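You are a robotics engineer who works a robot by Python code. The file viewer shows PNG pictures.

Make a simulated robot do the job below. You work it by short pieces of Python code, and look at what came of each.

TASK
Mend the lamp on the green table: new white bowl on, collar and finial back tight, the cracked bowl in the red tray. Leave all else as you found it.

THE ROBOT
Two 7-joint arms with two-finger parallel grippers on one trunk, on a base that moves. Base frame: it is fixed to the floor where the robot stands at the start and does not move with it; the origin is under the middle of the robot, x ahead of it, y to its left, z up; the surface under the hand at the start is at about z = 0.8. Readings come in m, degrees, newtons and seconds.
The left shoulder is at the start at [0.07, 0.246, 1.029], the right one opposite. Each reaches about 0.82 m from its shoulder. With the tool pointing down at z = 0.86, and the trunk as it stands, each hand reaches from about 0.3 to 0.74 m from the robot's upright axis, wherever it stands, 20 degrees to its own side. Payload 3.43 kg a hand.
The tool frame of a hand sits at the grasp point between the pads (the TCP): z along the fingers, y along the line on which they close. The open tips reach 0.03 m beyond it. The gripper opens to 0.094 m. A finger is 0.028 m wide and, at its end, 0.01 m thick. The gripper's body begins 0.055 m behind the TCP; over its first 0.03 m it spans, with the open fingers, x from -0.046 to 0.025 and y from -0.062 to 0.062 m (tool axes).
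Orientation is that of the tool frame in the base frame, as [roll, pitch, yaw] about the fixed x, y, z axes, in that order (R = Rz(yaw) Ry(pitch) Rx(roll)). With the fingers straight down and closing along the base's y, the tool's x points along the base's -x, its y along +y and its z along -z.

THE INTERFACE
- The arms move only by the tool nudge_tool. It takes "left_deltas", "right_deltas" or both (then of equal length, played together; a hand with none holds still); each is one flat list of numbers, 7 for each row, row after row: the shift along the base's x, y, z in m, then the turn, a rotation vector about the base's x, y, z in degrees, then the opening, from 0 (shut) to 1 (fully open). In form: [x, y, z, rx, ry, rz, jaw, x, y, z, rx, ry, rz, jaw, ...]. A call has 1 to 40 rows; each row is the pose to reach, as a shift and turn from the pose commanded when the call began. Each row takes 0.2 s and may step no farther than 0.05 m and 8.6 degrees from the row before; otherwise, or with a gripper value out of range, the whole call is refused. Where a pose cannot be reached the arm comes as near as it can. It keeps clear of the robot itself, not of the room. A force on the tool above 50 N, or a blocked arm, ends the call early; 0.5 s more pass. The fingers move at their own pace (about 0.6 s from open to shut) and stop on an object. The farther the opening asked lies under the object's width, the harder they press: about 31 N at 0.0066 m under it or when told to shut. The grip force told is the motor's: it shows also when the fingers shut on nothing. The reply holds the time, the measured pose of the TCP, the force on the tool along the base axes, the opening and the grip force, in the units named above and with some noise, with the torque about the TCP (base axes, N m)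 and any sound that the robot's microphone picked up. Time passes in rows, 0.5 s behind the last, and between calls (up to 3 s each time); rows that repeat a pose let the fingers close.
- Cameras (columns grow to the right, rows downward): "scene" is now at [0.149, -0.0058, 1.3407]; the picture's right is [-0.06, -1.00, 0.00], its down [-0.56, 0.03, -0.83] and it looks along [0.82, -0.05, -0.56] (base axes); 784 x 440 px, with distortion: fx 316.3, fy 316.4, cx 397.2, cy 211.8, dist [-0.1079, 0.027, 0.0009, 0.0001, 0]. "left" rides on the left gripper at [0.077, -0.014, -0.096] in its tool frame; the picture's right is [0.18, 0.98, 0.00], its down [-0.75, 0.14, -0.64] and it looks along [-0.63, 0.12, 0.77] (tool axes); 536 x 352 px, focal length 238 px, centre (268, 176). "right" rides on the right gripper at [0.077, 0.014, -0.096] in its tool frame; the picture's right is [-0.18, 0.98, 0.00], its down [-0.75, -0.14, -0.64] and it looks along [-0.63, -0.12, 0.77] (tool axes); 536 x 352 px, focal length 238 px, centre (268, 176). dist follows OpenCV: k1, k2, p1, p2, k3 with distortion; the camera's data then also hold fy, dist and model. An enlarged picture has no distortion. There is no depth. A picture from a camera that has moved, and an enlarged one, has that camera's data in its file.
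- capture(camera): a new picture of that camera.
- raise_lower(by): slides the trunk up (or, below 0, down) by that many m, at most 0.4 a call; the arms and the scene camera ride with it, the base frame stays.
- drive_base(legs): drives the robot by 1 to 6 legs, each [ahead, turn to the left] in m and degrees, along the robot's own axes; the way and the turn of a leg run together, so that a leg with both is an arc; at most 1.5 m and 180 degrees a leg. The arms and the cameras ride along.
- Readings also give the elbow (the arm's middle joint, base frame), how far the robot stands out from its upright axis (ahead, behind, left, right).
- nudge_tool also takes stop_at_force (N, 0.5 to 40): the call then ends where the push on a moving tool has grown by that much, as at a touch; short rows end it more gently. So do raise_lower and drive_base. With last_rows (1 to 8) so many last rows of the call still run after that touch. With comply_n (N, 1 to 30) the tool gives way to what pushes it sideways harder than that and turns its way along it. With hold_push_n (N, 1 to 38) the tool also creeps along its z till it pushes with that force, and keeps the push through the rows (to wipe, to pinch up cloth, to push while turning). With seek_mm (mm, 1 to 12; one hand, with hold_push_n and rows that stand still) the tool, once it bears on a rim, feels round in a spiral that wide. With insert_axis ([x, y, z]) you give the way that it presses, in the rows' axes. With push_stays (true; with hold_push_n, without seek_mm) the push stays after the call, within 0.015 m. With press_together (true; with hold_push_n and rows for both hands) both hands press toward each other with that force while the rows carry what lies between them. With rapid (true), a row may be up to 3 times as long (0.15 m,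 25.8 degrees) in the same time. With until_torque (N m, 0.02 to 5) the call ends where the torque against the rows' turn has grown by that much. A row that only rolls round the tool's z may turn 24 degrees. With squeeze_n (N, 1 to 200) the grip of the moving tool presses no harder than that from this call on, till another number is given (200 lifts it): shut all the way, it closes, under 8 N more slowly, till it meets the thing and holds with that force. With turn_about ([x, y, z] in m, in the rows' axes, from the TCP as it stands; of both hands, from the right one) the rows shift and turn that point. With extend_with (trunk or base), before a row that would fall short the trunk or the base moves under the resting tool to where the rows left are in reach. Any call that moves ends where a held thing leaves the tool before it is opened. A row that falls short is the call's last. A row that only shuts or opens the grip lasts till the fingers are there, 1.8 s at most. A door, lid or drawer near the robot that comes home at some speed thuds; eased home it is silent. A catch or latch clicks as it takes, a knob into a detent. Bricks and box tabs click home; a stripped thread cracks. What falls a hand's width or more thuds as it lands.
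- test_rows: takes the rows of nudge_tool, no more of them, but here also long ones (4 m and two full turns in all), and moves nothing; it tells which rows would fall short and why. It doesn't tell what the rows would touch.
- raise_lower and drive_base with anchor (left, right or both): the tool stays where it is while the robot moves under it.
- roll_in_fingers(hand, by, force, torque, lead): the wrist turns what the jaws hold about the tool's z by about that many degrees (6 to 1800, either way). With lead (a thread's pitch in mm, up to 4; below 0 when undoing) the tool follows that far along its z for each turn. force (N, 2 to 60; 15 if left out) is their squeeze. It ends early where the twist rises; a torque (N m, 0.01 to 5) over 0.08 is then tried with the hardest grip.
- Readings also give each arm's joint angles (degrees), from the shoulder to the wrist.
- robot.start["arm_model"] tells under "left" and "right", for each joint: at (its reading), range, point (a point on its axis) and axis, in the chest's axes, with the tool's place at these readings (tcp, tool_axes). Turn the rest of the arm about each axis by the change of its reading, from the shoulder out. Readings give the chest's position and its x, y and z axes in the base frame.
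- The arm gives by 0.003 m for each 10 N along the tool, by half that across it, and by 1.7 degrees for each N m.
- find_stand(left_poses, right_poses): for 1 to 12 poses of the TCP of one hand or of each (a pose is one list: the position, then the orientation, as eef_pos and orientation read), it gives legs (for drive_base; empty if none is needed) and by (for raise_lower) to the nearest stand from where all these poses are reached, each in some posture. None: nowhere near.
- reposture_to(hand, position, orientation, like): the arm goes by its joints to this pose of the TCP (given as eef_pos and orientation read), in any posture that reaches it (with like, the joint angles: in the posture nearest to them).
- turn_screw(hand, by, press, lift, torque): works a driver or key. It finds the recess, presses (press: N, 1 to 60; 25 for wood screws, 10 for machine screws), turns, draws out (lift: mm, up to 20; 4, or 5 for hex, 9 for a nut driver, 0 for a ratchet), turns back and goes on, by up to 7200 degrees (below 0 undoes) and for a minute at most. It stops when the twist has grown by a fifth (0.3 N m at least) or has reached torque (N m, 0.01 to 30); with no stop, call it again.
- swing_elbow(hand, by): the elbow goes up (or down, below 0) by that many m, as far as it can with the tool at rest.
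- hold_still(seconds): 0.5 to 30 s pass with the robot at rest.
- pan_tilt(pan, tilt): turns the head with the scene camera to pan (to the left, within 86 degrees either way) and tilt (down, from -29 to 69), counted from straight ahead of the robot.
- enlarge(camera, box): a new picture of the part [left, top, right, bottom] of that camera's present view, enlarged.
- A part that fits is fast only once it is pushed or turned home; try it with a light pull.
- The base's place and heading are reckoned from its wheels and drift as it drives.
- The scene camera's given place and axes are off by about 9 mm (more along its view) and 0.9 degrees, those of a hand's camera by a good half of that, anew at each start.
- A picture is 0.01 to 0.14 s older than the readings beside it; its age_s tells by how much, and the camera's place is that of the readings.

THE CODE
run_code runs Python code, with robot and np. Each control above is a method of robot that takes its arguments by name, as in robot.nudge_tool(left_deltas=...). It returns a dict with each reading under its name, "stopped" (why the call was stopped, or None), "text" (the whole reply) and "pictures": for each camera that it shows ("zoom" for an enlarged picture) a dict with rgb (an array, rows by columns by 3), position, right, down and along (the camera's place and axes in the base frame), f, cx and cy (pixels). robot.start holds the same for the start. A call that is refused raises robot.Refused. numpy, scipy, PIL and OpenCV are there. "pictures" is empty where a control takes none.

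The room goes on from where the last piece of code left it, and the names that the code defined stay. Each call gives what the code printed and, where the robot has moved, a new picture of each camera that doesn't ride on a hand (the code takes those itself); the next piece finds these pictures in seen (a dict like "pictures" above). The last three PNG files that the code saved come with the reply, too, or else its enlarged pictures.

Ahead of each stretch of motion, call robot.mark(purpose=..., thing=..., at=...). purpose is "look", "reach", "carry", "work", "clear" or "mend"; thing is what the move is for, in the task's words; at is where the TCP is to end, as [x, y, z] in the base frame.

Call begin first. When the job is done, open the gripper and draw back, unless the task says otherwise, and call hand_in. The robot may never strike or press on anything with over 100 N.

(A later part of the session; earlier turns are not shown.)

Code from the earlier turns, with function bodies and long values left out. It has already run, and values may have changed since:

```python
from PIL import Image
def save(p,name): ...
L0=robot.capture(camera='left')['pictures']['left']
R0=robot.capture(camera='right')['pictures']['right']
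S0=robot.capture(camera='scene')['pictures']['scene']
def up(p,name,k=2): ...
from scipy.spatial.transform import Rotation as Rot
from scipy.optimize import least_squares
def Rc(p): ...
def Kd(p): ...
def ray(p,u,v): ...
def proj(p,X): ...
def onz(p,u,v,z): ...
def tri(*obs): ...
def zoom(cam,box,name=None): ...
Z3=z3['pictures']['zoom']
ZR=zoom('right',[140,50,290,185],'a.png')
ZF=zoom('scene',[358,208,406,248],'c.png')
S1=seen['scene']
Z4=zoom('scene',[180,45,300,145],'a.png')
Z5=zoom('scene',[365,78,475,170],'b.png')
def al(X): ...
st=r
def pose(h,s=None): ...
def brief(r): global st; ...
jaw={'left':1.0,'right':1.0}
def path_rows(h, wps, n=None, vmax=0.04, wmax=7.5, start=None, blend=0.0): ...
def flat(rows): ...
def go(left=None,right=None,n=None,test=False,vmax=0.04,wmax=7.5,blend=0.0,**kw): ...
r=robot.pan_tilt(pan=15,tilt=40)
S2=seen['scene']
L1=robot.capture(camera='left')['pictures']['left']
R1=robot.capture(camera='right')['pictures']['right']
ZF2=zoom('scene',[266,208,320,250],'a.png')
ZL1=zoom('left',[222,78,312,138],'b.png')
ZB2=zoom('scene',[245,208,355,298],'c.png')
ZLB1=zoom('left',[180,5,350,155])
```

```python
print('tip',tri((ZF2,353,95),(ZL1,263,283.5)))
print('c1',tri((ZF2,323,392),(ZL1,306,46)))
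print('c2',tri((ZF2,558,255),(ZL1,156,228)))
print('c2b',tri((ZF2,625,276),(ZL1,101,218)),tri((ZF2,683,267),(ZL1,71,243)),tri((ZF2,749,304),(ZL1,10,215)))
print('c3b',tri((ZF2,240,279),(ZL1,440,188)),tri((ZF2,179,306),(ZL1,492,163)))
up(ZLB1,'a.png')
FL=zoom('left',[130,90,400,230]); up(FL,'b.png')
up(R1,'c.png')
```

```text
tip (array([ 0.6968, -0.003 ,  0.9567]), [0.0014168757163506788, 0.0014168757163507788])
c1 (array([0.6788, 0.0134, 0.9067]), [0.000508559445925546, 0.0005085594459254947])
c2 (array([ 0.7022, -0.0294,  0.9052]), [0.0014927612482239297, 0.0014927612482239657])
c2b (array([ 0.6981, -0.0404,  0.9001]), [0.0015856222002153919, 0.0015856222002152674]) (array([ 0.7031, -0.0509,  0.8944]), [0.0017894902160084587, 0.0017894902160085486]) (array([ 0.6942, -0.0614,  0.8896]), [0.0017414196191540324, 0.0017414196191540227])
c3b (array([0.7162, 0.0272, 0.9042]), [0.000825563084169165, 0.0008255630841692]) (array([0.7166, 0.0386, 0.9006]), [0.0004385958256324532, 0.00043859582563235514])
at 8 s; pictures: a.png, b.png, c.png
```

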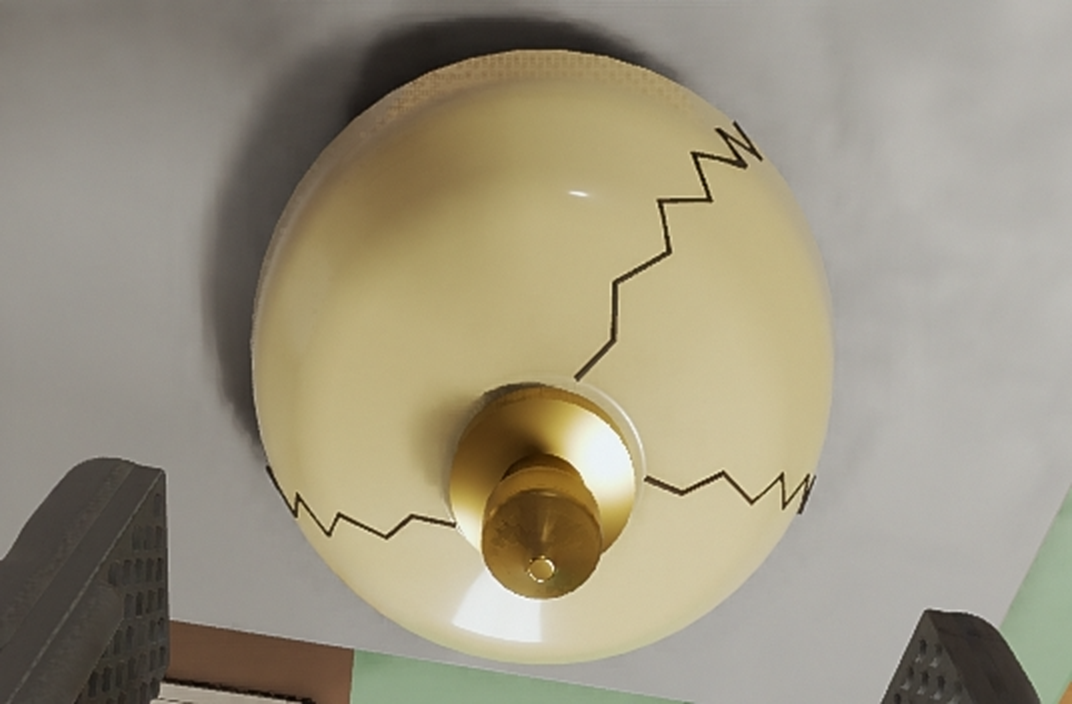

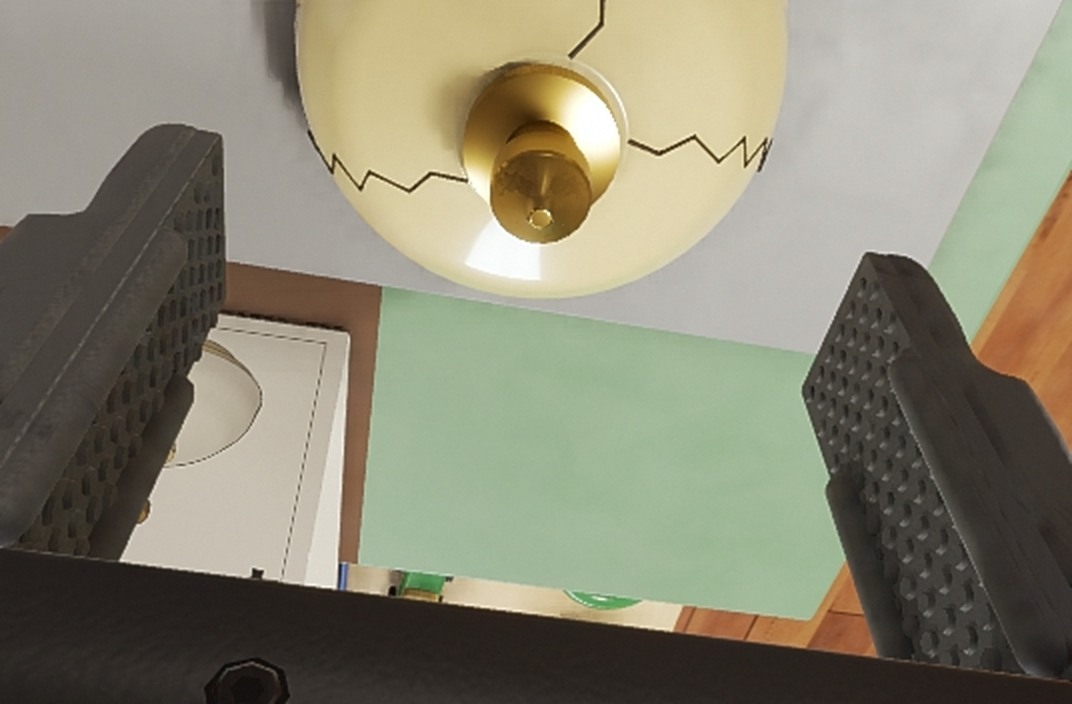

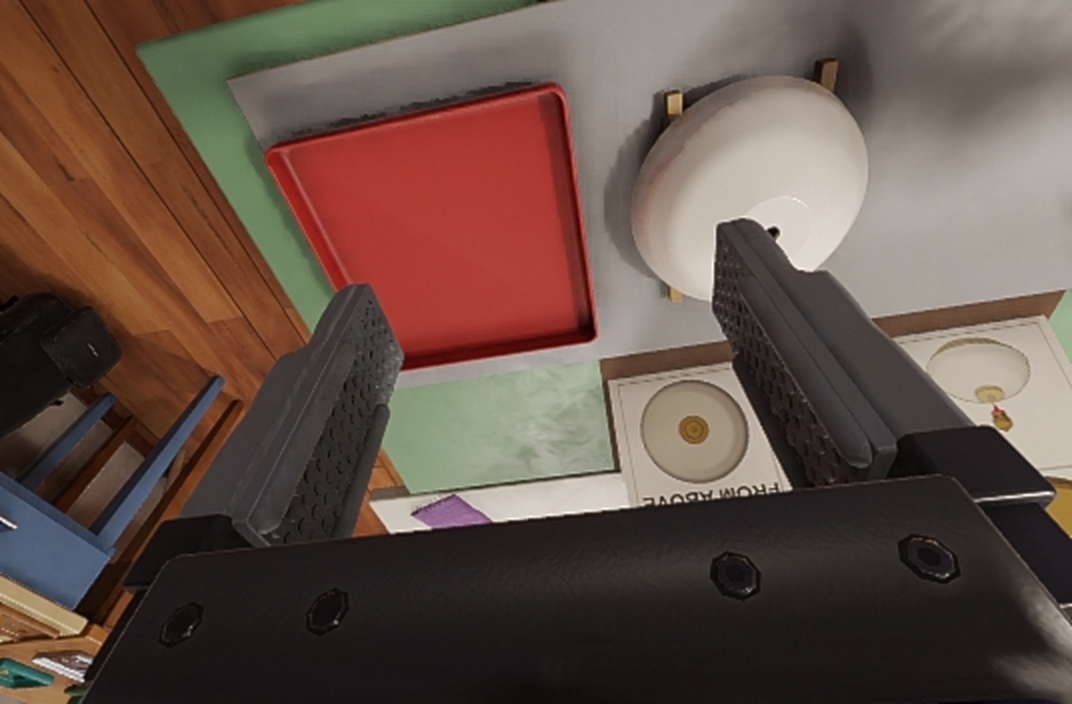

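```python
st1=st
YAW=-33.0
th=np.radians(YAW); A_=np.array([np.cos(th),np.sin(th),0]); L_=np.array([-np.sin(th),np.cos(th),0]); Z_=np.array([0,0,1.])
def down(y=0): return Rot.from_euler('xyz',[180,0,180+YAW+y],degrees=True)
robot.mark(purpose='reach',thing='finial',at=[0.697,-0.003,0.953])
r=go(left=[([0.696,-0.003,1.003],down(),0.65)])
st2=st
L2=robot.capture(camera='left')['pictures']['left']; up(L2,'a.png')
ZL2=zoom('left',[195,60,335,175]); up(ZL2,'b.png')
ZF3=zoom('scene',[250,170,345,250],'c.png')
```

```text
t 9.5 stopped: None
  left [0.6977, -0.0038, 1.0023] [179.8, -0.1, 147.0] F [0.9, -0.3, -0.7] T [0.0, -0.01, -0.02] w 0.0609 gf 0.0
  right [0.3168, -0.3606, 1.0904] [179.9, 0.1, 147.0] F [-0.5, 0.2, -0.1] T [0.02, 0.0, -0.03] w 0.0941 gf 0.1
  > left joints allow a turn about the tool's z of: [280.0, -170.0]
at 9 s; pictures: scene, a.png, b.png, c.png
```

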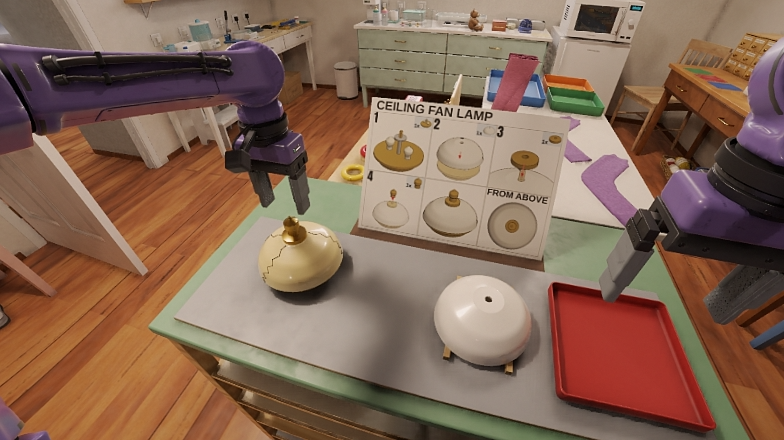

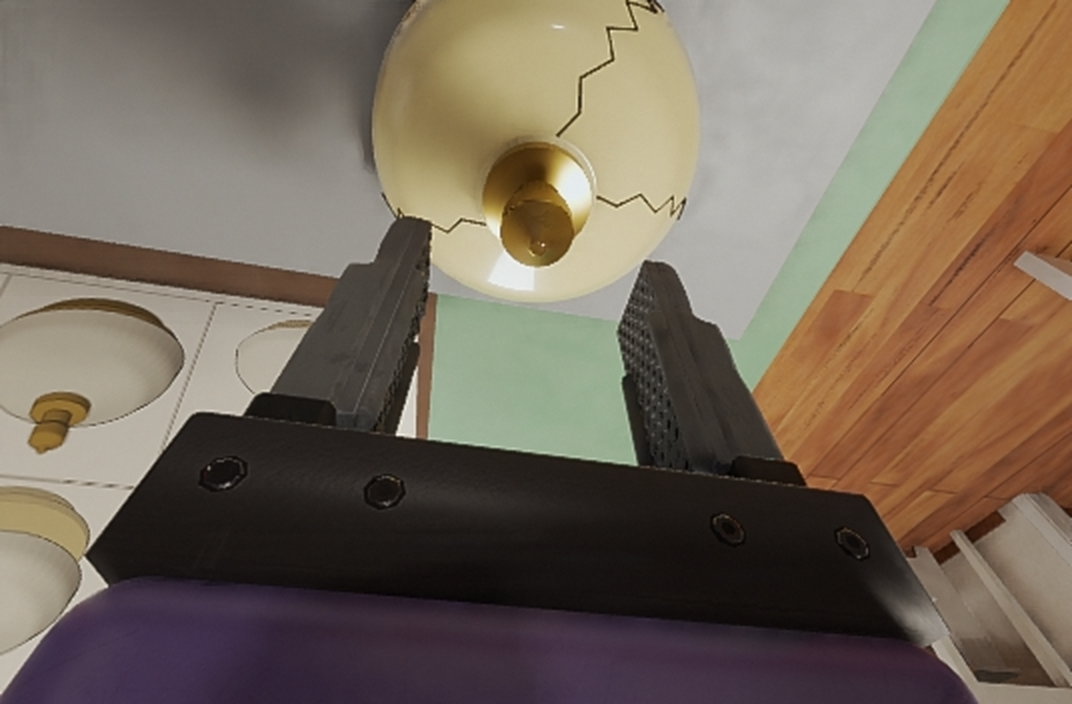

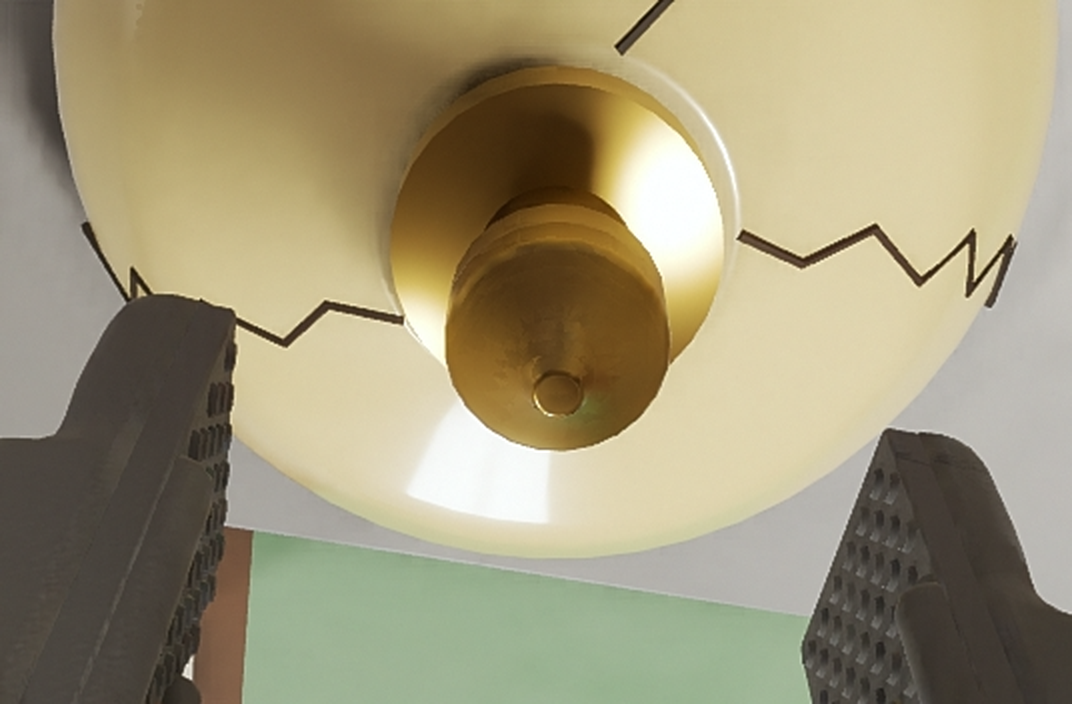

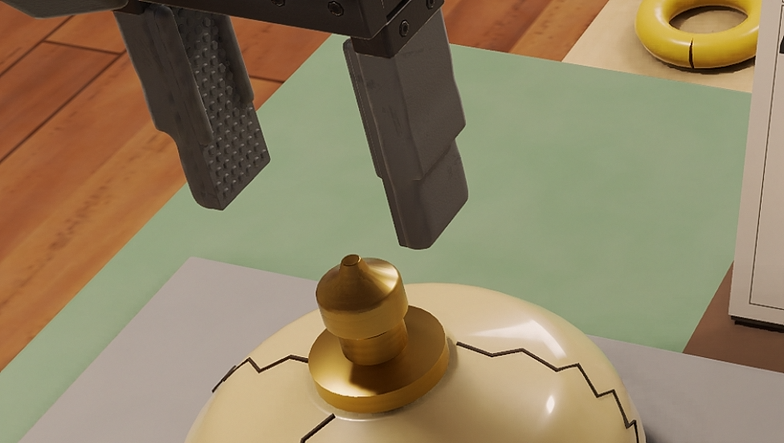

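```python
st0=robot.start
OBS=[]  # cam,pic,name,u,v,sigma_px,epoch
def ob(cam,p,k=1,sig=1.2,ep=1,**pts):
    for n,(u,v) in pts.items(): OBS.append((cam,p,n,u/k,v/k,sig,ep))
ob('scene',ZF2,sig=2,tip=(353,95),c1=(323,392),c2=(558,255),c2b=(625,276),c2c=(683,267),c2d=(749,304),c3b=(240,279),c3c=(179,306),c3d=(160,284))
ob('scene',ZB2,sig=1.5,c1b=(304,203),c1c=(296,235),c1d=(260,252),c1e=(260,281),c1f=(234,288),c1g=(239,317),c1h=(213,319))
ob('left',ZL1,sig=1.5,tip=(263,283.5),c1=(306,46),c2=(156,228),c2b=(101,218),c2c=(71,243),c2d=(10,215),c3b=(440,188),c3c=(492,163),c3d=(527,200))
ob('left',ZLB1,2,sig=1,c1b=(614,341),c1c=(616,283),c1d=(669,252),c1e=(660,202),c1f=(711,199),c1g=(695,154),c1h=(745,166))
ob('left',ZL2,2,sig=1,tip=(558,394),c1=(619,51),c2=(403,321),c2b=(326,305),c2c=(286,344),c3b=(804,263),c3c=(876,229),c3d=(921,282),boardL=(253,531))
ob('left',L2,2,sig=.6,c1b=(579,112),c1c=(581,78),c1d=(613,59),c1e=(609,29),c1f=(636,28),mfl=(741,340),shL=(429,319))
ob('left',L1,2,sig=.6,boardL=(453,287),shL=(436,310))
ob('left',FL,2,sig=1,boardL=(382,287),shL=(350,333))
ob('scene',ZF3,sig=2,mfl=(191,257),boardL=(682,352),shL=(729,316))
ob('scene',ZF,sig=2,ep=0,tip=(385,97),c1=(304,367),c2=(523,285),c2b=(581,317),c2c=(632,318),c2d=(687,363),c3b=(237,263),c3c=(179,278),c3d=(161,259),mfl=(38,103))
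ob('scene',Z4,sig=1.5,ep=0,tip=(301,64),c1=(331,201),c2=(411,139),c2b=(442,145),c2c=(464,142),c2d=(495,154),mfl=(184,149),boardL=(599,161),shL=(627,131))
ob('scene',Z5,sig=1.5,ep=0,wh=(402,119)); ob('scene',Z3,sig=1.5,ep=0,wh=(405,118)); ob('right',ZR,sig=1,ep=0,wh=(245,248.5))
ob('scene',S2,sig=.7,wh=(488,299),mnl=(175,318))
ob('scene',S1,2,sig=.7,ep=0,mnl=(271,365),mnr=(1220,404),boardR=(952,164))
ob('scene',S0,2,sig=.7,ep=0,mnl=(541,572),boardR=(1224,620))
ob('left',L0,2,sig=.7,ep=0,mnl=(619,280))
ob('right',R0,2,sig=.7,ep=0,mnl=(1035,305),boardL=(645,451),boardR=(268,334))
ob('right',R1,2,sig=.7,wh=(772,233),mnr=(228,80),boardR=(599,359),boardL=(1065,291))
# features on the grippers: cam,pic,hand,state,name,side,u,v,sig
TOB=[]
def tob(cam,p,hand,s,k,sig,lst):
    for n,side,u,v in lst: TOB.append((cam,p,hand,s,n,side,u/k,v/k,sig))
tob('left',FL,'left',st1,2,1.5,[('near',-1,222,135),('far',-1,226,300),('near',1,865,253),('far',1,802,392)])
tob('left',ZL2,'left',st2,2,2.5,[('near',-1,236,310),('near',1,885,429),('far',1,802,655)])
tob('left',L1,'left',st1,2,.7,[('s1',-1,223,473),('s2',-1,384,491),('s2',1,727,530),('s1',1,852,543)])
tob('right',R1,'right',st1,2,.7,[('s1',-1,181,624),('s2',-1,327,611),('s2',1,736,575),('s1',1,929,558)])
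tob('right',R1,'right',st1,2,1,[('near',-1,370,284),('far',-1,404,356),('near',1,717,223),('far',1,713,303)])
tob('scene',ZF3,'left',st2,1,3,[('near',1,222,210),('far',1,270,160)])
CI={'scene':0,'left':1,'right':2}
def corr(p,c,ep=None):
    q=dict(p); R=Rc(p); pos=np.array(p['position'])+R.T@c[:3]; R=Rot.from_rotvec(c[3:]).as_matrix()@R
    if ep is not None:
        M=Rot.from_rotvec([0,0,ep[2]]).as_matrix(); pos=M@pos+[ep[0],ep[1],0]; R=R@M.T
    q['position']=pos;q['right'],q['down'],q['along']=R; return q
def BA(verbose=True):
    global CAL,PT,TP
    names=sorted({o[2] for o in OBS}); names=[n for n in names if sum(o[2]==n for o in OBS)>1]
    X0=np.array([tri(*[(o[1],o[3],o[4]) for o in OBS if o[2]==n])[0] for n in names])
    tp0=np.array([0.012,0.0,0.030, 0.025,0.04,-0.06, 0.025,0.02,-0.06])
    def toolpt(n,side,w,tp):
        if n=='near': return np.array([tp[0],side*(w/2+tp[1]),tp[2]])
        if n=='far': return np.array([-tp[0],side*(w/2+tp[1]),tp[2]])
        if n=='s1': return tp[3:6]*[1,side,1]
        return tp[6:9]*[1,side,1]
    def f(x):
        c=x[:18].reshape(3,6);ep=x[18:21];tp=x[21:30];X=x[30:].reshape(-1,3);res=[];cache={}
        for cam,p,n,u,v,sig,e in OBS:
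            if n not in names: continue
            if id(p) not in cache: cache[id(p)]=corr(p,c[CI[cam]],ep if e==0 else None)
            res+=list((proj(cache[id(p)],X[names.index(n)])[0]-[u,v])/sig)
        for cam,p,h,s,n,side,u,v,sig in TOB:
            P,Q=pose(h,s); W=P+Q.apply(toolpt(n,side,s[h+'_gripper_width'],tp))
            res+=list((proj(corr(p,c[CI[cam]]),W)[0]-[u,v])/sig)
        res+=list(c[0]/[.004,.004,.008,.009,.009,.009])+list(c[1]/[.0025,.0025,.004,.005,.005,.005])+list(c[2]/[.0025,.0025,.004,.005,.005,.005])
        res+=list(ep/[.004,.004,.01])+list((tp-tp0)/[.002,.001,.0007,.01,.02,.01,.01,.02,.01])+[(tp[3]-tp[6])/.0002,(tp[5]-tp[8])/.0002]
        return np.array(res)
    s=least_squares(f,np.r_[np.zeros(21),tp0,X0.ravel()],loss='soft_l1',x_scale=0.003)
    x=s.x;CAL=x[:18].reshape(3,6);TP=x[21:30];PT=dict(zip(names,x[30:].reshape(-1,3)))
    sd=np.sqrt(np.diag(np.linalg.inv(s.jac.T@s.jac)))
    if verbose:
        print('rms',np.sqrt(np.mean(s.fun**2)));print(CAL);print(sd[:18].reshape(3,6));print('ep',x[18:21],'tp',TP)
        for i,n in enumerate(names): print(n,PT[n],sd[30+3*i:33+3*i])
        oo=[o for o in OBS if o[2] in names]
        for i,o in enumerate(oo+TOB):
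            e=s.fun[2*i:2*i+2]
            if np.abs(e).max()>2.2: print('big',i,o[0],o[2],o[4] if i>=len(oo) else '',e)
def C(cam,p): return corr(p,CAL[CI[cam]])
BA()
```

```text
rms 1.1561653848165867
[[ 0.003   0.0013  0.0151  0.0099  0.0121  0.0094]
 [-0.0005  0.0027  0.0003 -0.0196 -0.0054  0.0071]
 [-0.0032 -0.0037  0.008  -0.0207 -0.0061 -0.0003]]
[[0.0015 0.0016 0.0008 0.0027 0.0024 0.0012]
 [0.0003 0.0006 0.0013 0.0018 0.0019 0.0023]
 [0.0003 0.0006 0.0012 0.0034 0.0022 0.0019]]
ep [ 0.0023  0.0025 -0.007 ] tp [ 0.0135  0.001   0.03    0.0226  0.0398 -0.0642  0.0226  0.0218 -0.0642]
boardL [ 0.7742 -0.1126  0.7976] [0.0016 0.0009 0.0025]
boardR [ 0.536  -0.4796  0.8018] [0.0039 0.004  0.0049]
c1 [0.6791 0.0145 0.8962] [0.0008 0.0004 0.0016]
c1b [0.6751 0.0256 0.892 ] [0.001  0.0004 0.0019]
c1c [0.6648 0.0302 0.8862] [0.0009 0.0004 0.0019]
c1d [0.664  0.0441 0.8823] [0.0009 0.0004 0.0019]
c1e [0.6545 0.0457 0.8768] [0.0009 0.0005 0.0019]
c1f [0.6593 0.0567 0.8711] [0.0009 0.0005 0.0019]
c1g [0.6503 0.0564 0.8645] [0.001  0.0005 0.002 ]
c1h [0.6587 0.0675 0.8575] [0.0011 0.0006 0.0021]
c2 [ 0.7025 -0.0284  0.8957] [0.0009 0.0004 0.0017]
c2b [ 0.6977 -0.0394  0.8912] [0.001  0.0005 0.0017]
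c2c [ 0.7026 -0.0497  0.8861] [0.001  0.0005 0.0018]
c2d [ 0.693  -0.0603  0.8822] [0.001  0.0005 0.0018]
c3b [0.7184 0.029  0.891 ] [0.0011 0.0004 0.0018]
c3c [0.719  0.0407 0.8872] [0.001  0.0004 0.0018]
c3d [0.7322 0.0454 0.8818] [0.0011 0.0004 0.0018]
mfl [0.8937 0.0888 0.8063] [0.0042 0.0011 0.0038]
mnl [0.6431 0.249  0.8053] [0.0026 0.0018 0.0036]
mnr [ 0.1606 -0.5038  0.8069] [0.0015 0.0032 0.0051]
shL [ 0.7883 -0.1366  0.8007] [0.0019 0.001  0.0027]
tip [ 0.6995 -0.0025  0.9447] [0.0009 0.0004 0.0016]
wh [ 0.4725 -0.2916  0.8802] [0.0014 0.001  0.0023]
big 40 left boardL  [-1.3765  2.2342]
big 47 left shL  [-9.5118  2.2463]
big 72 scene boardL  [-0.7338  2.8073]
big 85 right mnl  [0.2898 2.796 ]
big 86 right boardL  [ 5.2231 -7.3097]
big 96 left left near [-0.2881  3.641 ]
big 97 left left near [-0.6534  3.1582]
big 110 right right far [-0.532   2.3996]
at 9 s; pictures: none, as the robot has not moved
```

```python
OBS=[o for i,o in enumerate(OBS) if i not in (47,86)]
import inspect
TPS=[.002,.001,.004,.01,.02,.01,.01,.02,.01]
def BA(verbose=True,show=None):
    global CAL,PT,TP,EP
    names=sorted({o[2] for o in OBS}); names=[n for n in names if sum(o[2]==n for o in OBS)>1]
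    X0=np.array([tri(*[(o[1],o[3],o[4]) for o in OBS if o[2]==n])[0] for n in names])
    tp0=np.array([0.012,0.0,0.030, 0.025,0.04,-0.06, 0.025,0.02,-0.06])
    def toolpt(n,side,w,tp):
        if n=='near': return np.array([tp[0],side*(w/2+tp[1]),tp[2]])
        if n=='far': return np.array([-tp[0],side*(w/2+tp[1]),tp[2]])
        if n=='s1': return tp[3:6]*[1,side,1]
        return tp[6:9]*[1,side,1]
    def f(x):
        c=x[:18].reshape(3,6);ep=x[18:21];tp=x[21:30];X=x[30:].reshape(-1,3);res=[];cache={}
        for cam,p,n,u,v,sig,e in OBS:
            if n not in names: continue
            if id(p) not in cache: cache[id(p)]=corr(p,c[CI[cam]],ep if e==0 else None)
            res+=list((proj(cache[id(p)],X[names.index(n)])[0]-[u,v])/sig)
        for cam,p,h,s,n,side,u,v,sig in TOB:
            P,Q=pose(h,s); W=P+Q.apply(toolpt(n,side,s[h+'_gripper_width'],tp))
            res+=list((proj(corr(p,c[CI[cam]]),W)[0]-[u,v])/sig)
        res+=list(c[0]/[.004,.004,.008,.009,.009,.009])+list(c[1]/[.0025,.0025,.004,.005,.005,.005])+list(c[2]/[.0025,.0025,.004,.005,.005,.005])
        res+=list(ep/[.004,.004,.01])+list((tp-tp0)/TPS)+[(tp[3]-tp[6])/.0002,(tp[5]-tp[8])/.0002]
        return np.array(res)
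    s=least_squares(f,np.r_[np.zeros(21),tp0,X0.ravel()],loss='soft_l1',f_scale=2.5,x_scale=0.003)
    x=s.x;CAL=x[:18].reshape(3,6);TP=x[21:30];EP=x[18:21];PT=dict(zip(names,x[30:].reshape(-1,3)))
    sd=np.sqrt(np.diag(np.linalg.inv(s.jac.T@s.jac)))
    if verbose:
        print('rms',np.sqrt(np.mean(s.fun**2)));print(CAL);print(sd[:18].reshape(3,6));print('ep',x[18:21],'tp',TP,sd[21:24])
        for i,n in enumerate(names):
            if show is None or n in show: print(n,PT[n],sd[30+3*i:33+3*i])
        oo=[o for o in OBS if o[2] in names]
        for i,o in enumerate(oo+TOB):
            e=s.fun[2*i:2*i+2]
            if np.abs(e).max()>2.2: print('big',i,o[0],o[2],o[4] if i>=len(oo) else '',e)
BA(show=('tip','c1','c2','wh','mfl','mnl','mnr','boardL','boardR'))
print(tri((ZL1,263,283.5),(ZL2,279,197)))
# camera pose in tool frame as reported
for p,s in((L0,st0),(L1,st1),(L2,st2)):
    P,Q=pose('left',s); print(Q.inv().apply(p['position']-P),Q.inv().apply(p['along']))
P,Q=pose('left',st2)
for u,v,side in((236,310,-1),(885,429,1),(802,655,1)):
    o,d=ray(ZL2,u/2,v/2);o=Q.inv().apply(o-P);d=Q.inv().apply(d);print(o+d*(side*0.0305-o[1])/d[1])
P,Q=pose('left',st1)
for u,v,side in((222,135,-1),(226,300,-1),(865,253,1),(802,392,1)):
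    o,d=ray(FL,u/2,v/2);o=Q.inv().apply(o-P);d=Q.inv().apply(d);print(o+d*(side*0.0469-o[1])/d[1])
```

```text
rms 0.7861742981938469
[[ 0.0031  0.0005  0.0146  0.0092  0.0126  0.0104]
 [-0.0005  0.0032 -0.0008 -0.0183 -0.0053  0.0071]
 [-0.0032 -0.0034  0.007  -0.0166 -0.0064 -0.0009]]
[[0.0012 0.0016 0.0009 0.0024 0.002  0.0012]
 [0.0003 0.001  0.0013 0.0015 0.0015 0.002 ]
 [0.0003 0.001  0.0013 0.0027 0.0018 0.0016]]
ep [ 0.0021  0.0023 -0.0069] tp [ 0.0136  0.0011  0.0291  0.0228  0.0399 -0.0653  0.0228  0.0219 -0.0654] [0.0002 0.0004 0.0017]
boardL [ 0.7739 -0.1123  0.7994] [0.0013 0.0007 0.0023]
boardR [ 0.5376 -0.4807  0.8024] [0.0033 0.0034 0.0046]
c1 [0.679  0.0145 0.8977] [0.0007 0.0003 0.0017]
c2 [ 0.7023 -0.0283  0.8972] [0.0008 0.0004 0.0018]
mfl [0.8941 0.089  0.8074] [0.0038 0.0009 0.0035]
mnl [0.6427 0.2487 0.8069] [0.0022 0.0015 0.0032]
mnr [ 0.1615 -0.5042  0.8083] [0.0014 0.003  0.0049]
tip [ 0.6993 -0.0025  0.9461] [0.0008 0.0003 0.0017]
wh [ 0.4733 -0.292   0.8811] [0.0013 0.0009 0.0025]
big 71 scene boardL  [-0.7993  2.7985]
big 94 left left near [-0.33    3.3966]
big 95 left left near [-0.5577  2.9424]
(array([0.6519, 0.0171, 1.0454]), [0.0004572552795323452, 0.00045725527953242493])
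[ 0.0779 -0.0126 -0.0959] [-0.6313  0.1169  0.7667]
[ 0.0756 -0.0133 -0.0962] [-0.632   0.1187  0.7659]
[ 0.0773 -0.0127 -0.0959] [-0.6307  0.1148  0.7675]
[ 0.0182 -0.0305  0.0246]
[0.0158 0.0305 0.0279]
[-0.0117  0.0305  0.0276]
[ 0.0153 -0.0469  0.0264]
[-0.0108 -0.0469  0.0252]
[0.0133 0.0469 0.0279]
[-0.0137  0.0469  0.0276]
at 9 s; pictures: none, as the robot has not moved
```

```python
c=robot.capture(camera='left'); print([k for k in c.keys()], c['text'][:300])
r=go(left=[([0.6993,-0.0025,0.950],down(-90),0.55)],wmax=8.5)
st3=st
L3=robot.capture(camera='left')['pictures']['left']; up(L3,'a.png')
ZL3=zoom('left',[185,40,375,190]); up(ZL3,'b.png')
ZF4=zoom('scene',[250,180,345,260],'c.png')
P,Q=pose('left'); print(Q.inv().apply(L3['position']-P),Q.inv().apply(L3['along']))
```

```text
['stopped', 'text', 'taken', 'pictures'] taken
t 12.9 stopped: None
  left [0.6989, -0.0027, 0.9508] [-179.8, -0.1, 57.1] F [-0.6, 0.1, -0.2] T [0.04, 0.02, 0.01] w 0.0522 gf 0.0
  right [0.3166, -0.3607, 1.0904] [179.9, 0.0, 147.0] F [0.0, -0.5, -0.9] T [0.02, 0.02, 0.01] w 0.0941 gf 0.0
  > left joints allow a turn about the tool's z of: [160.0, -270.0]
[ 0.0772 -0.0148 -0.0954] [-0.6316  0.1183  0.7662]
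at 13 s; pictures: scene, a.png, b.png, c.png
```

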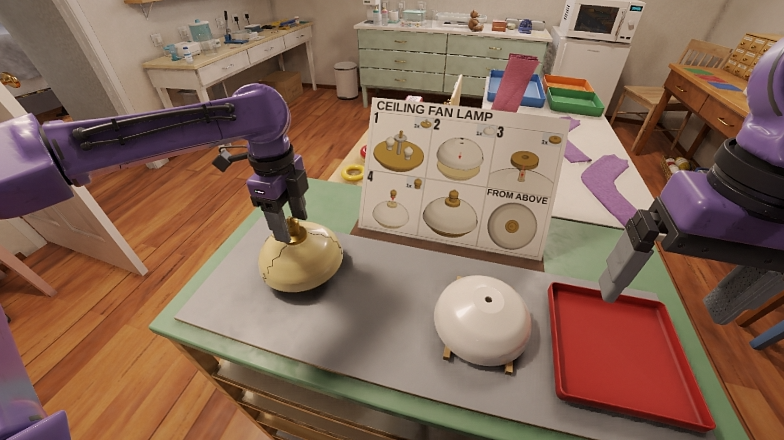

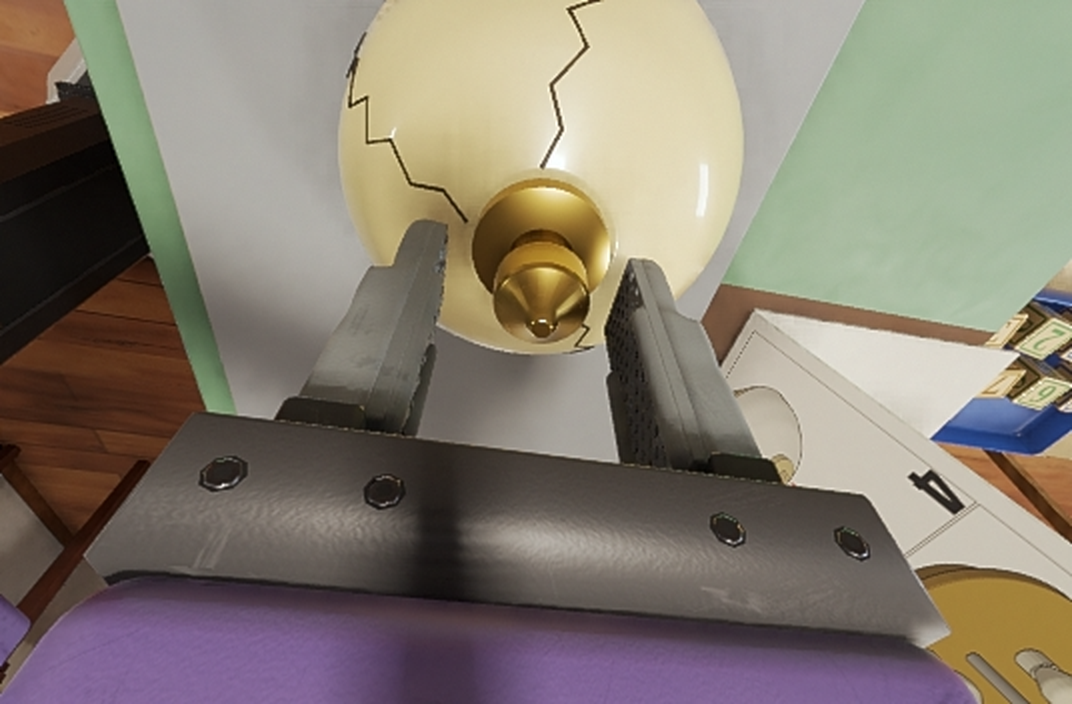

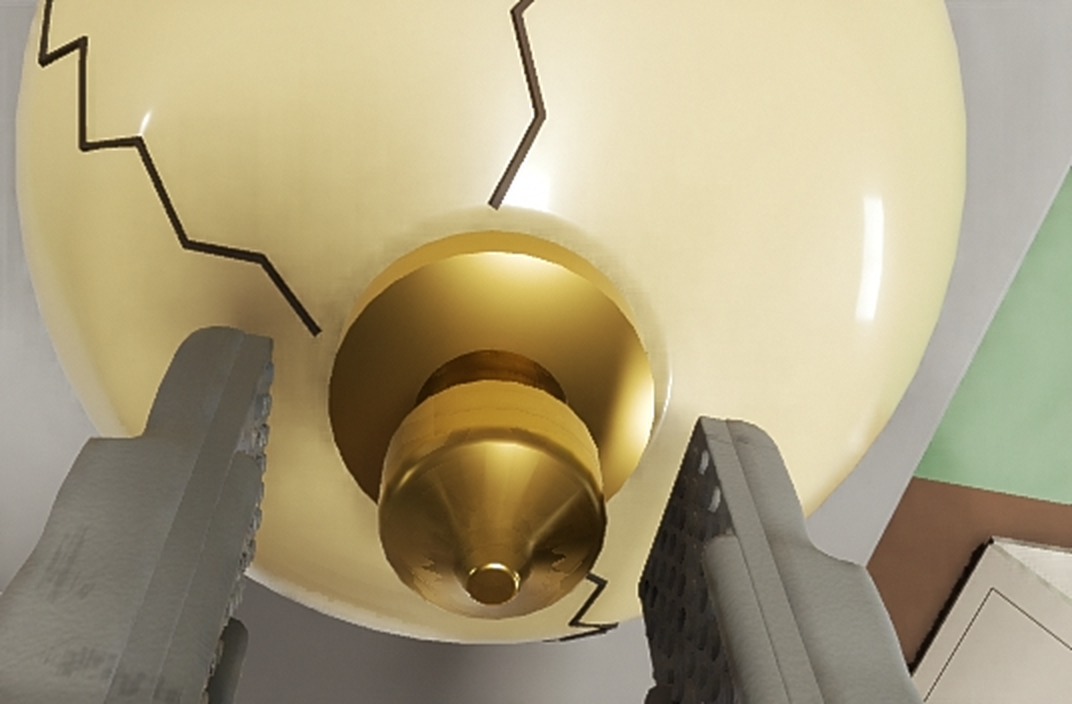

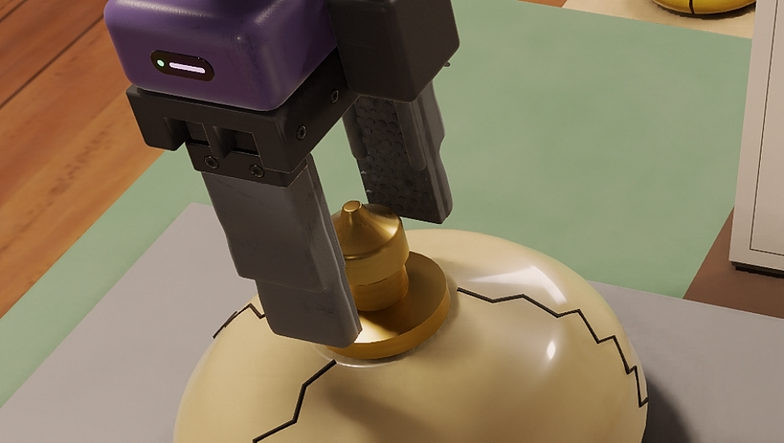

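```python
ob('left',ZL3,2,sig=1,tip=(493,584),c1=(318,334),c1b=(263,259),c1c=(186,244),c1d=(140,141),c1e=(84,147),c1f=(83,41),c1g=(43,62),c3b=(540,116),c3c=(517,11),c2c=(604,582),c2d=(573,622),boardL=(913,477),shL=(992,539))
ob('left',ZL3,2,sig=1,c3=(492,207)); ob('left',ZL2,2,sig=1,c3=(739,234)); ob('left',ZL1,sig=1.5,c3=(392,169))
# camera mount as reported -> TCP pose at the moment of a picture
ang=np.radians(10.6)
def mount(h):
    sg=-1 if h=='left' else 1
    Rz=Rot.from_rotvec([0,0,sg*ang]); t=np.radians(39.97)
    return Rz.apply([0.0782,0,-0.0958]), np.array([Rz.apply([0,1,0]),Rz.apply([-np.cos(t),0,-np.sin(t)]),Rz.apply([-np.sin(t),0,np.cos(t)])])
def tcp_from(h,p):
    t,M=mount(h); Q=Rot.from_matrix(Rc(p).T@M); return np.array(p['position'])-Q.apply(t),Q
for h,p,s in(('left',L0,st0),('left',L1,st1),('left',L2,st2),('left',L3,st3),('right',R0,st0),('right',R1,st1)):
    P,Q=tcp_from(h,p); print(h,P,Q.as_euler('xyz',degrees=True),s[h+'_eef_pos'],s[h+'_orientation'])
def fixst(h,p,s):
    P,Q=tcp_from(h,p); s[h+'_eef_pos']=list(P); s[h+'_orientation']=list(Q.as_euler('xyz',degrees=True))
fixst('left',L1,st1);fixst('right',R1,st1);fixst('left',L2,st2);fixst('left',L3,st3)
tob('left',ZL3,'left',st3,2,2.5,[('near',-1,273,337),('near',1,700,416),('far',1,638,590)])
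tob('scene',ZF4,'left',st3,1,3,[('near',1,443,224)])
BA(show=('tip','c1','c2','c3','wh','mfl','mnl','mnr','boardL','boardR'))
```

```text
left [0.5542 0.1737 1.0069] [179.9893  -0.0114 179.9896] [0.5553, 0.1721, 1.0068] [179.9, 0.0, 180.0]
left [0.6647 0.0133 1.0715] [-179.9845    0.0274  146.8458] [0.663, 0.013, 1.0711] [-179.9, 0.0, 146.9]
left [ 0.6979 -0.0024  1.0023] [179.9632  -0.1722 146.8946] [0.6977, -0.0038, 1.0023] [179.8, -0.1, 147.0]
left [ 0.6987 -0.0023  0.9504] [-179.7765   -0.0775   57.1381] [0.6989, -0.0027, 0.9508] [-179.8, -0.1, 57.1]
right [ 0.3844 -0.1824  1.0911] [ 179.9695    0.0347 -179.8059] [0.3829, -0.1819, 1.091] [179.9, 0.0, -179.8]
right [ 0.3185 -0.3625  1.0904] [179.9318   0.064  146.8509] [0.3165, -0.3608, 1.0904] [179.9, 0.0, 147.0]
rms 1.612474984982611
[[ 0.0036 -0.      0.0147  0.0068  0.014   0.012 ]
 [-0.      0.0043 -0.0007 -0.0156 -0.0062  0.008 ]
 [-0.0029 -0.0017  0.0084 -0.0142 -0.0065  0.0001]]
[[0.0011 0.0016 0.0009 0.0022 0.0019 0.0012]
 [0.0002 0.0009 0.0012 0.0013 0.0013 0.0018]
 [0.0002 0.0009 0.0011 0.0024 0.0015 0.0016]]
ep [ 0.0013  0.0021 -0.0071] tp [ 0.0135  0.0009  0.0283  0.022   0.0408 -0.065   0.022   0.0224 -0.065 ] [0.0002 0.0002 0.0015]
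boardL [ 0.7763 -0.1127  0.7991] [0.0006 0.0005 0.0019]
boardR [ 0.5412 -0.4833  0.8013] [0.0033 0.0034 0.0046]
c1 [0.6808 0.0144 0.8982] [0.0002 0.0002 0.0015]
c2 [ 0.7042 -0.0284  0.8979] [0.0004 0.0002 0.0016]
c3 [0.7104 0.0216 0.8979] [0.0002 0.0002 0.0016]
mfl [0.8963 0.0894 0.8083] [0.0035 0.0009 0.0032]
mnl [0.6453 0.25   0.8055] [0.002  0.0014 0.0029]
mnr [ 0.1633 -0.5076  0.8065] [0.0014 0.0029 0.0049]
tip [ 0.7008 -0.0025  0.9472] [0.0002 0.0002 0.0015]
wh [ 0.476  -0.2935  0.8804] [0.0012 0.0008 0.0024]
big 71 scene boardL  [-0.5015  3.53  ]
big 89 right boardL  [ 1.308  -2.4774]
big 125 right right far [-1.0869  3.154 ]
big 131 scene left near [-23.6447  -5.5972]
at 13 s; pictures: none, as the robot has not moved
```

```python
TOB[-1]=TOB[-1][:4]+('far',)+TOB[-1][5:]
BA(show=('tip','c1','c2','c3','wh'))
from PIL import ImageDraw
def circ(c,r,z,n=120):
    a=np.linspace(0,2*np.pi,n); return np.c_[c[0]+r*np.cos(a),c[1]+r*np.sin(a),np.full(n,z)]
def overlay(cam,p,curves,name,k=2,pts=()):
    q=C(cam,p); im=Image.fromarray(np.asarray(p['rgb']).astype(np.uint8)); im=im.resize((im.width*k,im.height*k),Image.LANCZOS); d=ImageDraw.Draw(im)
    cols=['red','cyan','lime','magenta','blue','white','orange']
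    for i,cv in enumerate(curves):
        for u,v in proj(q,cv)*k: d.ellipse([u-.8,v-.8,u+.8,v+.8],fill=cols[i%7])
    for X in pts:
        u,v=proj(q,X)[0]*k; d.line([u-6,v,u+6,v],fill='red');d.line([u,v-6,u,v+6],fill='red')
    im.save(name)
def fitcirc(obs,c0,r0,z0,fixc=False,fixz=False,fixr=False):
    rs=[ray(C(cam,p),u/k,v/k) for cam,p,k,l in obs for u,v in l]
    def f(x):
        out=[np.linalg.norm((o+d*(x[3]-o[2])/d[2])[:2]-x[:2])-x[2] for o,d in rs]
        if fixc: out+=list(100*(x[:2]-c0[:2]))
        if fixz: out+=[100*(x[3]-z0)]
        if fixr: out+=[100*(x[2]-r0)]
        return out
    s=least_squares(f,[c0[0],c0[1],r0,z0]); return s.x,float(np.sqrt(np.mean(s.fun**2)))
AX=PT['tip'].copy()
print('collar top',fitcirc([('left',ZL3,2,[(490,252),(330,395),(654,400),(375,500),(612,495),(385,292),(600,295)]),('scene',ZF2,1,[(273,290),(380,356),(535,245),(470,181),(310,343),(480,325)]),('left',ZL2,2,[(560,84),(390,255),(724,235),(440,360),(680,350)])],AX,.024,.907))
print('collar bottom',fitcirc([('left',ZL3,2,[(490,230),(400,262),(580,259)]),('scene',ZF2,1,[(390,388),(330,377),(480,360),(543,285)]),('left',ZL2,2,[(560,67)])],AX,.024,.897,fixc=True))
print('neck bottom',fitcirc([('left',ZL3,2,[(490,349),(440,368),(545,371)]),('scene',ZF2,1,[(390,295),(440,280),(355,285)])],AX,.012,.907,fixc=True))
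print('head bottom',fitcirc([('left',ZL3,2,[(490,380),(420,405),(565,405)]),('scene',ZF2,1,[(375,245),(320,233),(440,222)])],AX,.015,.921,fixc=True))
print('head top',fitcirc([('left',ZL3,2,[(490,423),(378,520),(607,520),(490,619)]),('scene',ZF2,1,[(360,199),(287,158),(452,130),(400,90)])],AX,.015,.935,fixc=True))
print('rim',fitcirc([('left',ZLB1,2,[(545,49),(400,88),(680,84),(295,208),(252,360),(833,360),(790,200)]),('scene',ZB2,1,[(360,407),(280,396),(220,359),(189,270),(450,394),(540,344),(590,280),(607,220)])],AX,.085,.83))
for n in sorted(PT):
    if n[0]=='c': print(n,round(np.linalg.norm(PT[n][:2]-AX[:2]),4),round(PT[n][2],4))
```

```text
rms 0.7806472320360125
[[ 0.0036 -0.0001  0.0147  0.0072  0.0137  0.0118]
 [ 0.      0.0043 -0.0006 -0.016  -0.006   0.008 ]
 [-0.0029 -0.0017  0.0085 -0.0147 -0.0062  0.    ]]
[[0.0011 0.0016 0.0009 0.0021 0.0019 0.0012]
 [0.0002 0.0009 0.0011 0.0013 0.0013 0.0017]
 [0.0002 0.0009 0.0011 0.0024 0.0015 0.0016]]
ep [ 0.0014  0.0022 -0.0071] tp [ 0.0136  0.0009  0.0282  0.022   0.0407 -0.0649  0.0221  0.0223 -0.065 ] [0.0002 0.0002 0.0015]
c1 [0.6808 0.0143 0.898 ] [0.0002 0.0002 0.0015]
c2 [ 0.7042 -0.0285  0.8976] [0.0004 0.0002 0.0016]
c3 [0.7104 0.0216 0.8978] [0.0002 0.0002 0.0016]
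tip [ 0.7008 -0.0026  0.947 ] [0.0002 0.0002 0.0015]
wh [ 0.476  -0.2935  0.8802] [0.0012 0.0008 0.0024]
big 71 scene boardL  [-0.482   3.5016]
big 89 right boardL  [ 1.2833 -2.4645]
big 125 right right far [-1.0615  3.4296]
collar top (array([ 0.7007, -0.0026,  0.0229,  0.9058]), 0.00028429196195492885)
collar bottom (array([ 0.7008, -0.0026,  0.0227,  0.8976]), 0.00023729588511980565)
neck bottom (array([ 0.7008, -0.0026,  0.0103,  0.9081]), 0.00010458842908648581)
head bottom (array([ 0.7008, -0.0026,  0.0134,  0.9233]), 0.0001540968801765403)
head top (array([ 0.7008, -0.0026,  0.0141,  0.9355]), 0.00020727445153514662)
rim (array([ 0.701 , -0.0026,  0.0851,  0.8373]), 0.0008712097509704673)
c1 0.0262 0.898
c1b 0.0367 0.8931
c1c 0.0475 0.8883
c1d 0.0582 0.8834
c1e 0.0657 0.8785
c1f 0.0713 0.8716
c1g 0.0765 0.8658
c1h 0.0808 0.8587
c2 0.0261 0.8976
c2b 0.037 0.8931
c2c 0.0474 0.8882
c2d 0.0582 0.8837
c3 0.026 0.8978
c3b 0.0369 0.8932
c3c 0.0477 0.8886
c3d 0.0583 0.8836
at 13 s; pictures: none, as the robot has not moved
```

```python
def true(h):
    return tcp_from(h,robot.capture(camera=h)['pictures'][h])
def sync(*hs):
    for h in hs or ('left','right'): fixst(h,robot.capture(camera=h)['pictures'][h],st)
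AX=np.array([0.7008,-0.0026,0.])
sync('left'); P,Q=pose('left'); d=AX+[0,0,0.946]-P; print(P,d)
r=robot.nudge_tool(left_deltas=flat([[*(d*.6),0,0,0,.48],[*d,0,0,0,.40],[*d,0,0,0,0.0]]),squeeze_n=30); jaw['left']=0; brief(r)
print(true('left')[0])
robot.mark(purpose='work',thing='finial',at=[0.7008,-0.0026,0.946])
r=robot.nudge_tool(left_deltas=flat([[0,0,0,0,0,a,0] for a in (3,7,11,15,20,25)]),until_torque=1.0); brief(r)
print(true('left')[0])
zoom('scene',[250,180,345,260],'c.png')
up(zoom('left',[185,40,375,190]),'b.png')
```

```text
[ 0.6987 -0.0023  0.9504] [ 0.0021 -0.0003 -0.0044]
t 14.0 stopped: None
  left [0.7013, -0.0037, 0.9463] [-179.8, -0.1, 57.1] F [2.8, -1.1, -0.2] T [0.02, 0.0, -0.01] w 0.0266 gf 31.1
  right [0.3169, -0.361, 1.0902] [179.9, 0.0, 147.0] F [0.1, 0.1, -0.3] T [0.01, 0.02, -0.01] w 0.0941 gf 0.1
  > left joints allow a turn about the tool's z of: [160.0, -270.0]
[ 0.7008 -0.002   0.9462]
t 15.8 stopped: None
  left [0.701, -0.0035, 0.9464] [-179.8, 0.0, 81.9] F [-0.5, 0.2, 0.2] T [-0.03, 0.0, -0.09] w 0.0266 gf 30.5
  right [0.3164, -0.3607, 1.0904] [179.9, 0.1, 147.0] F [1.4, 0.1, -0.7] T [0.01, -0.02, -0.01] w 0.0941 gf 0.0
  > left joints allow a turn about the tool's z of: [180.0, -240.0]
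[ 0.7011 -0.0023  0.946 ]
at 16 s; pictures: scene, c.png, b.png
```

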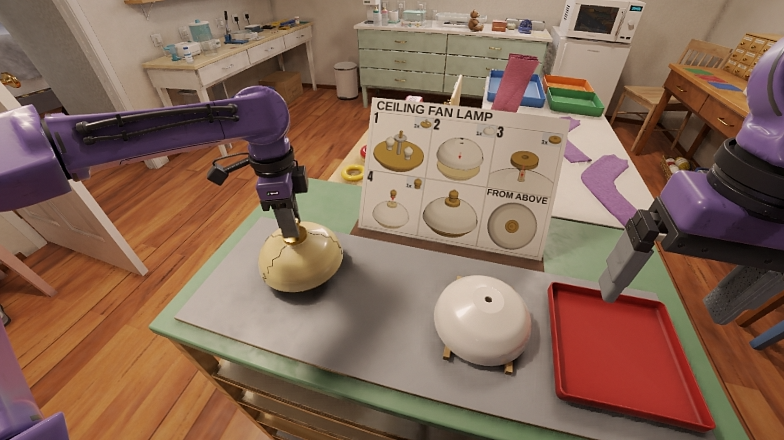

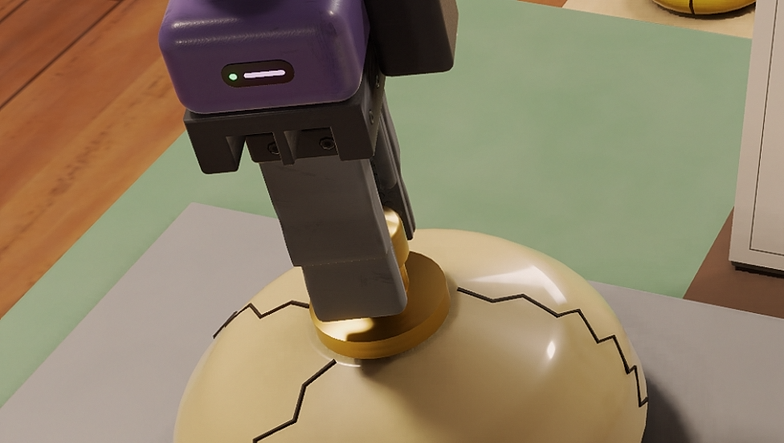

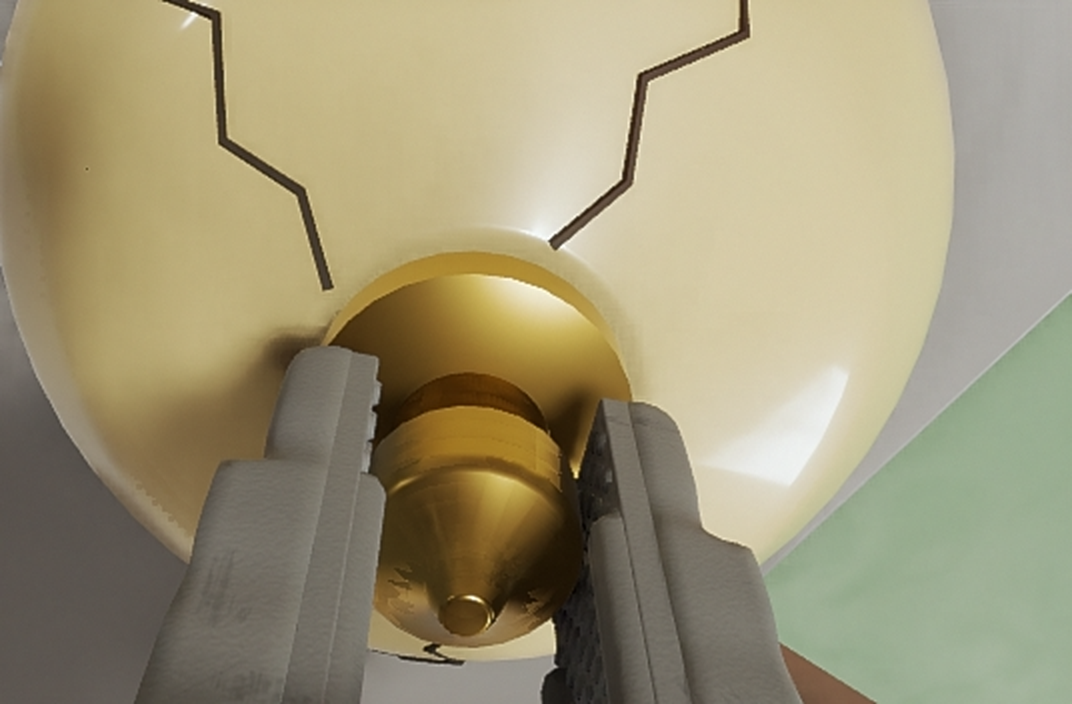

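```python
r=robot.roll_in_fingers(hand='left',by=-1800,force=25,lead=-1.5); brief(r)
P,Q=true('left'); print(P,Q.as_euler('xyz',degrees=True))
zoom('scene',[250,180,345,260],'c.png')
ZL4=zoom('left',[185,40,375,190]);up(ZL4,'b.png')
```

```text
t 69.7 stopped: it has come off its thread and is still held
  left [0.7005, -0.0021, 0.9577] [179.8, -0.4, -56.1] F [0.6, 0.0, -0.6] T [0.01, -0.01, -0.02] w 0.0268 gf 23.0
  right [0.3166, -0.3609, 1.0904] [179.9, 0.0, 147.0] F [-0.6, -0.1, 0.4] T [0.0, 0.01, 0.0] w 0.0941 gf 0.1
  > fingers rolled: -1480.0
  > strokes: 9
  > stopped: it has come off its thread and is still held
[ 0.7009 -0.0016  0.9564] [179.7101  -0.4121 -56.2001]
at 70 s; pictures: scene, c.png, b.png
```

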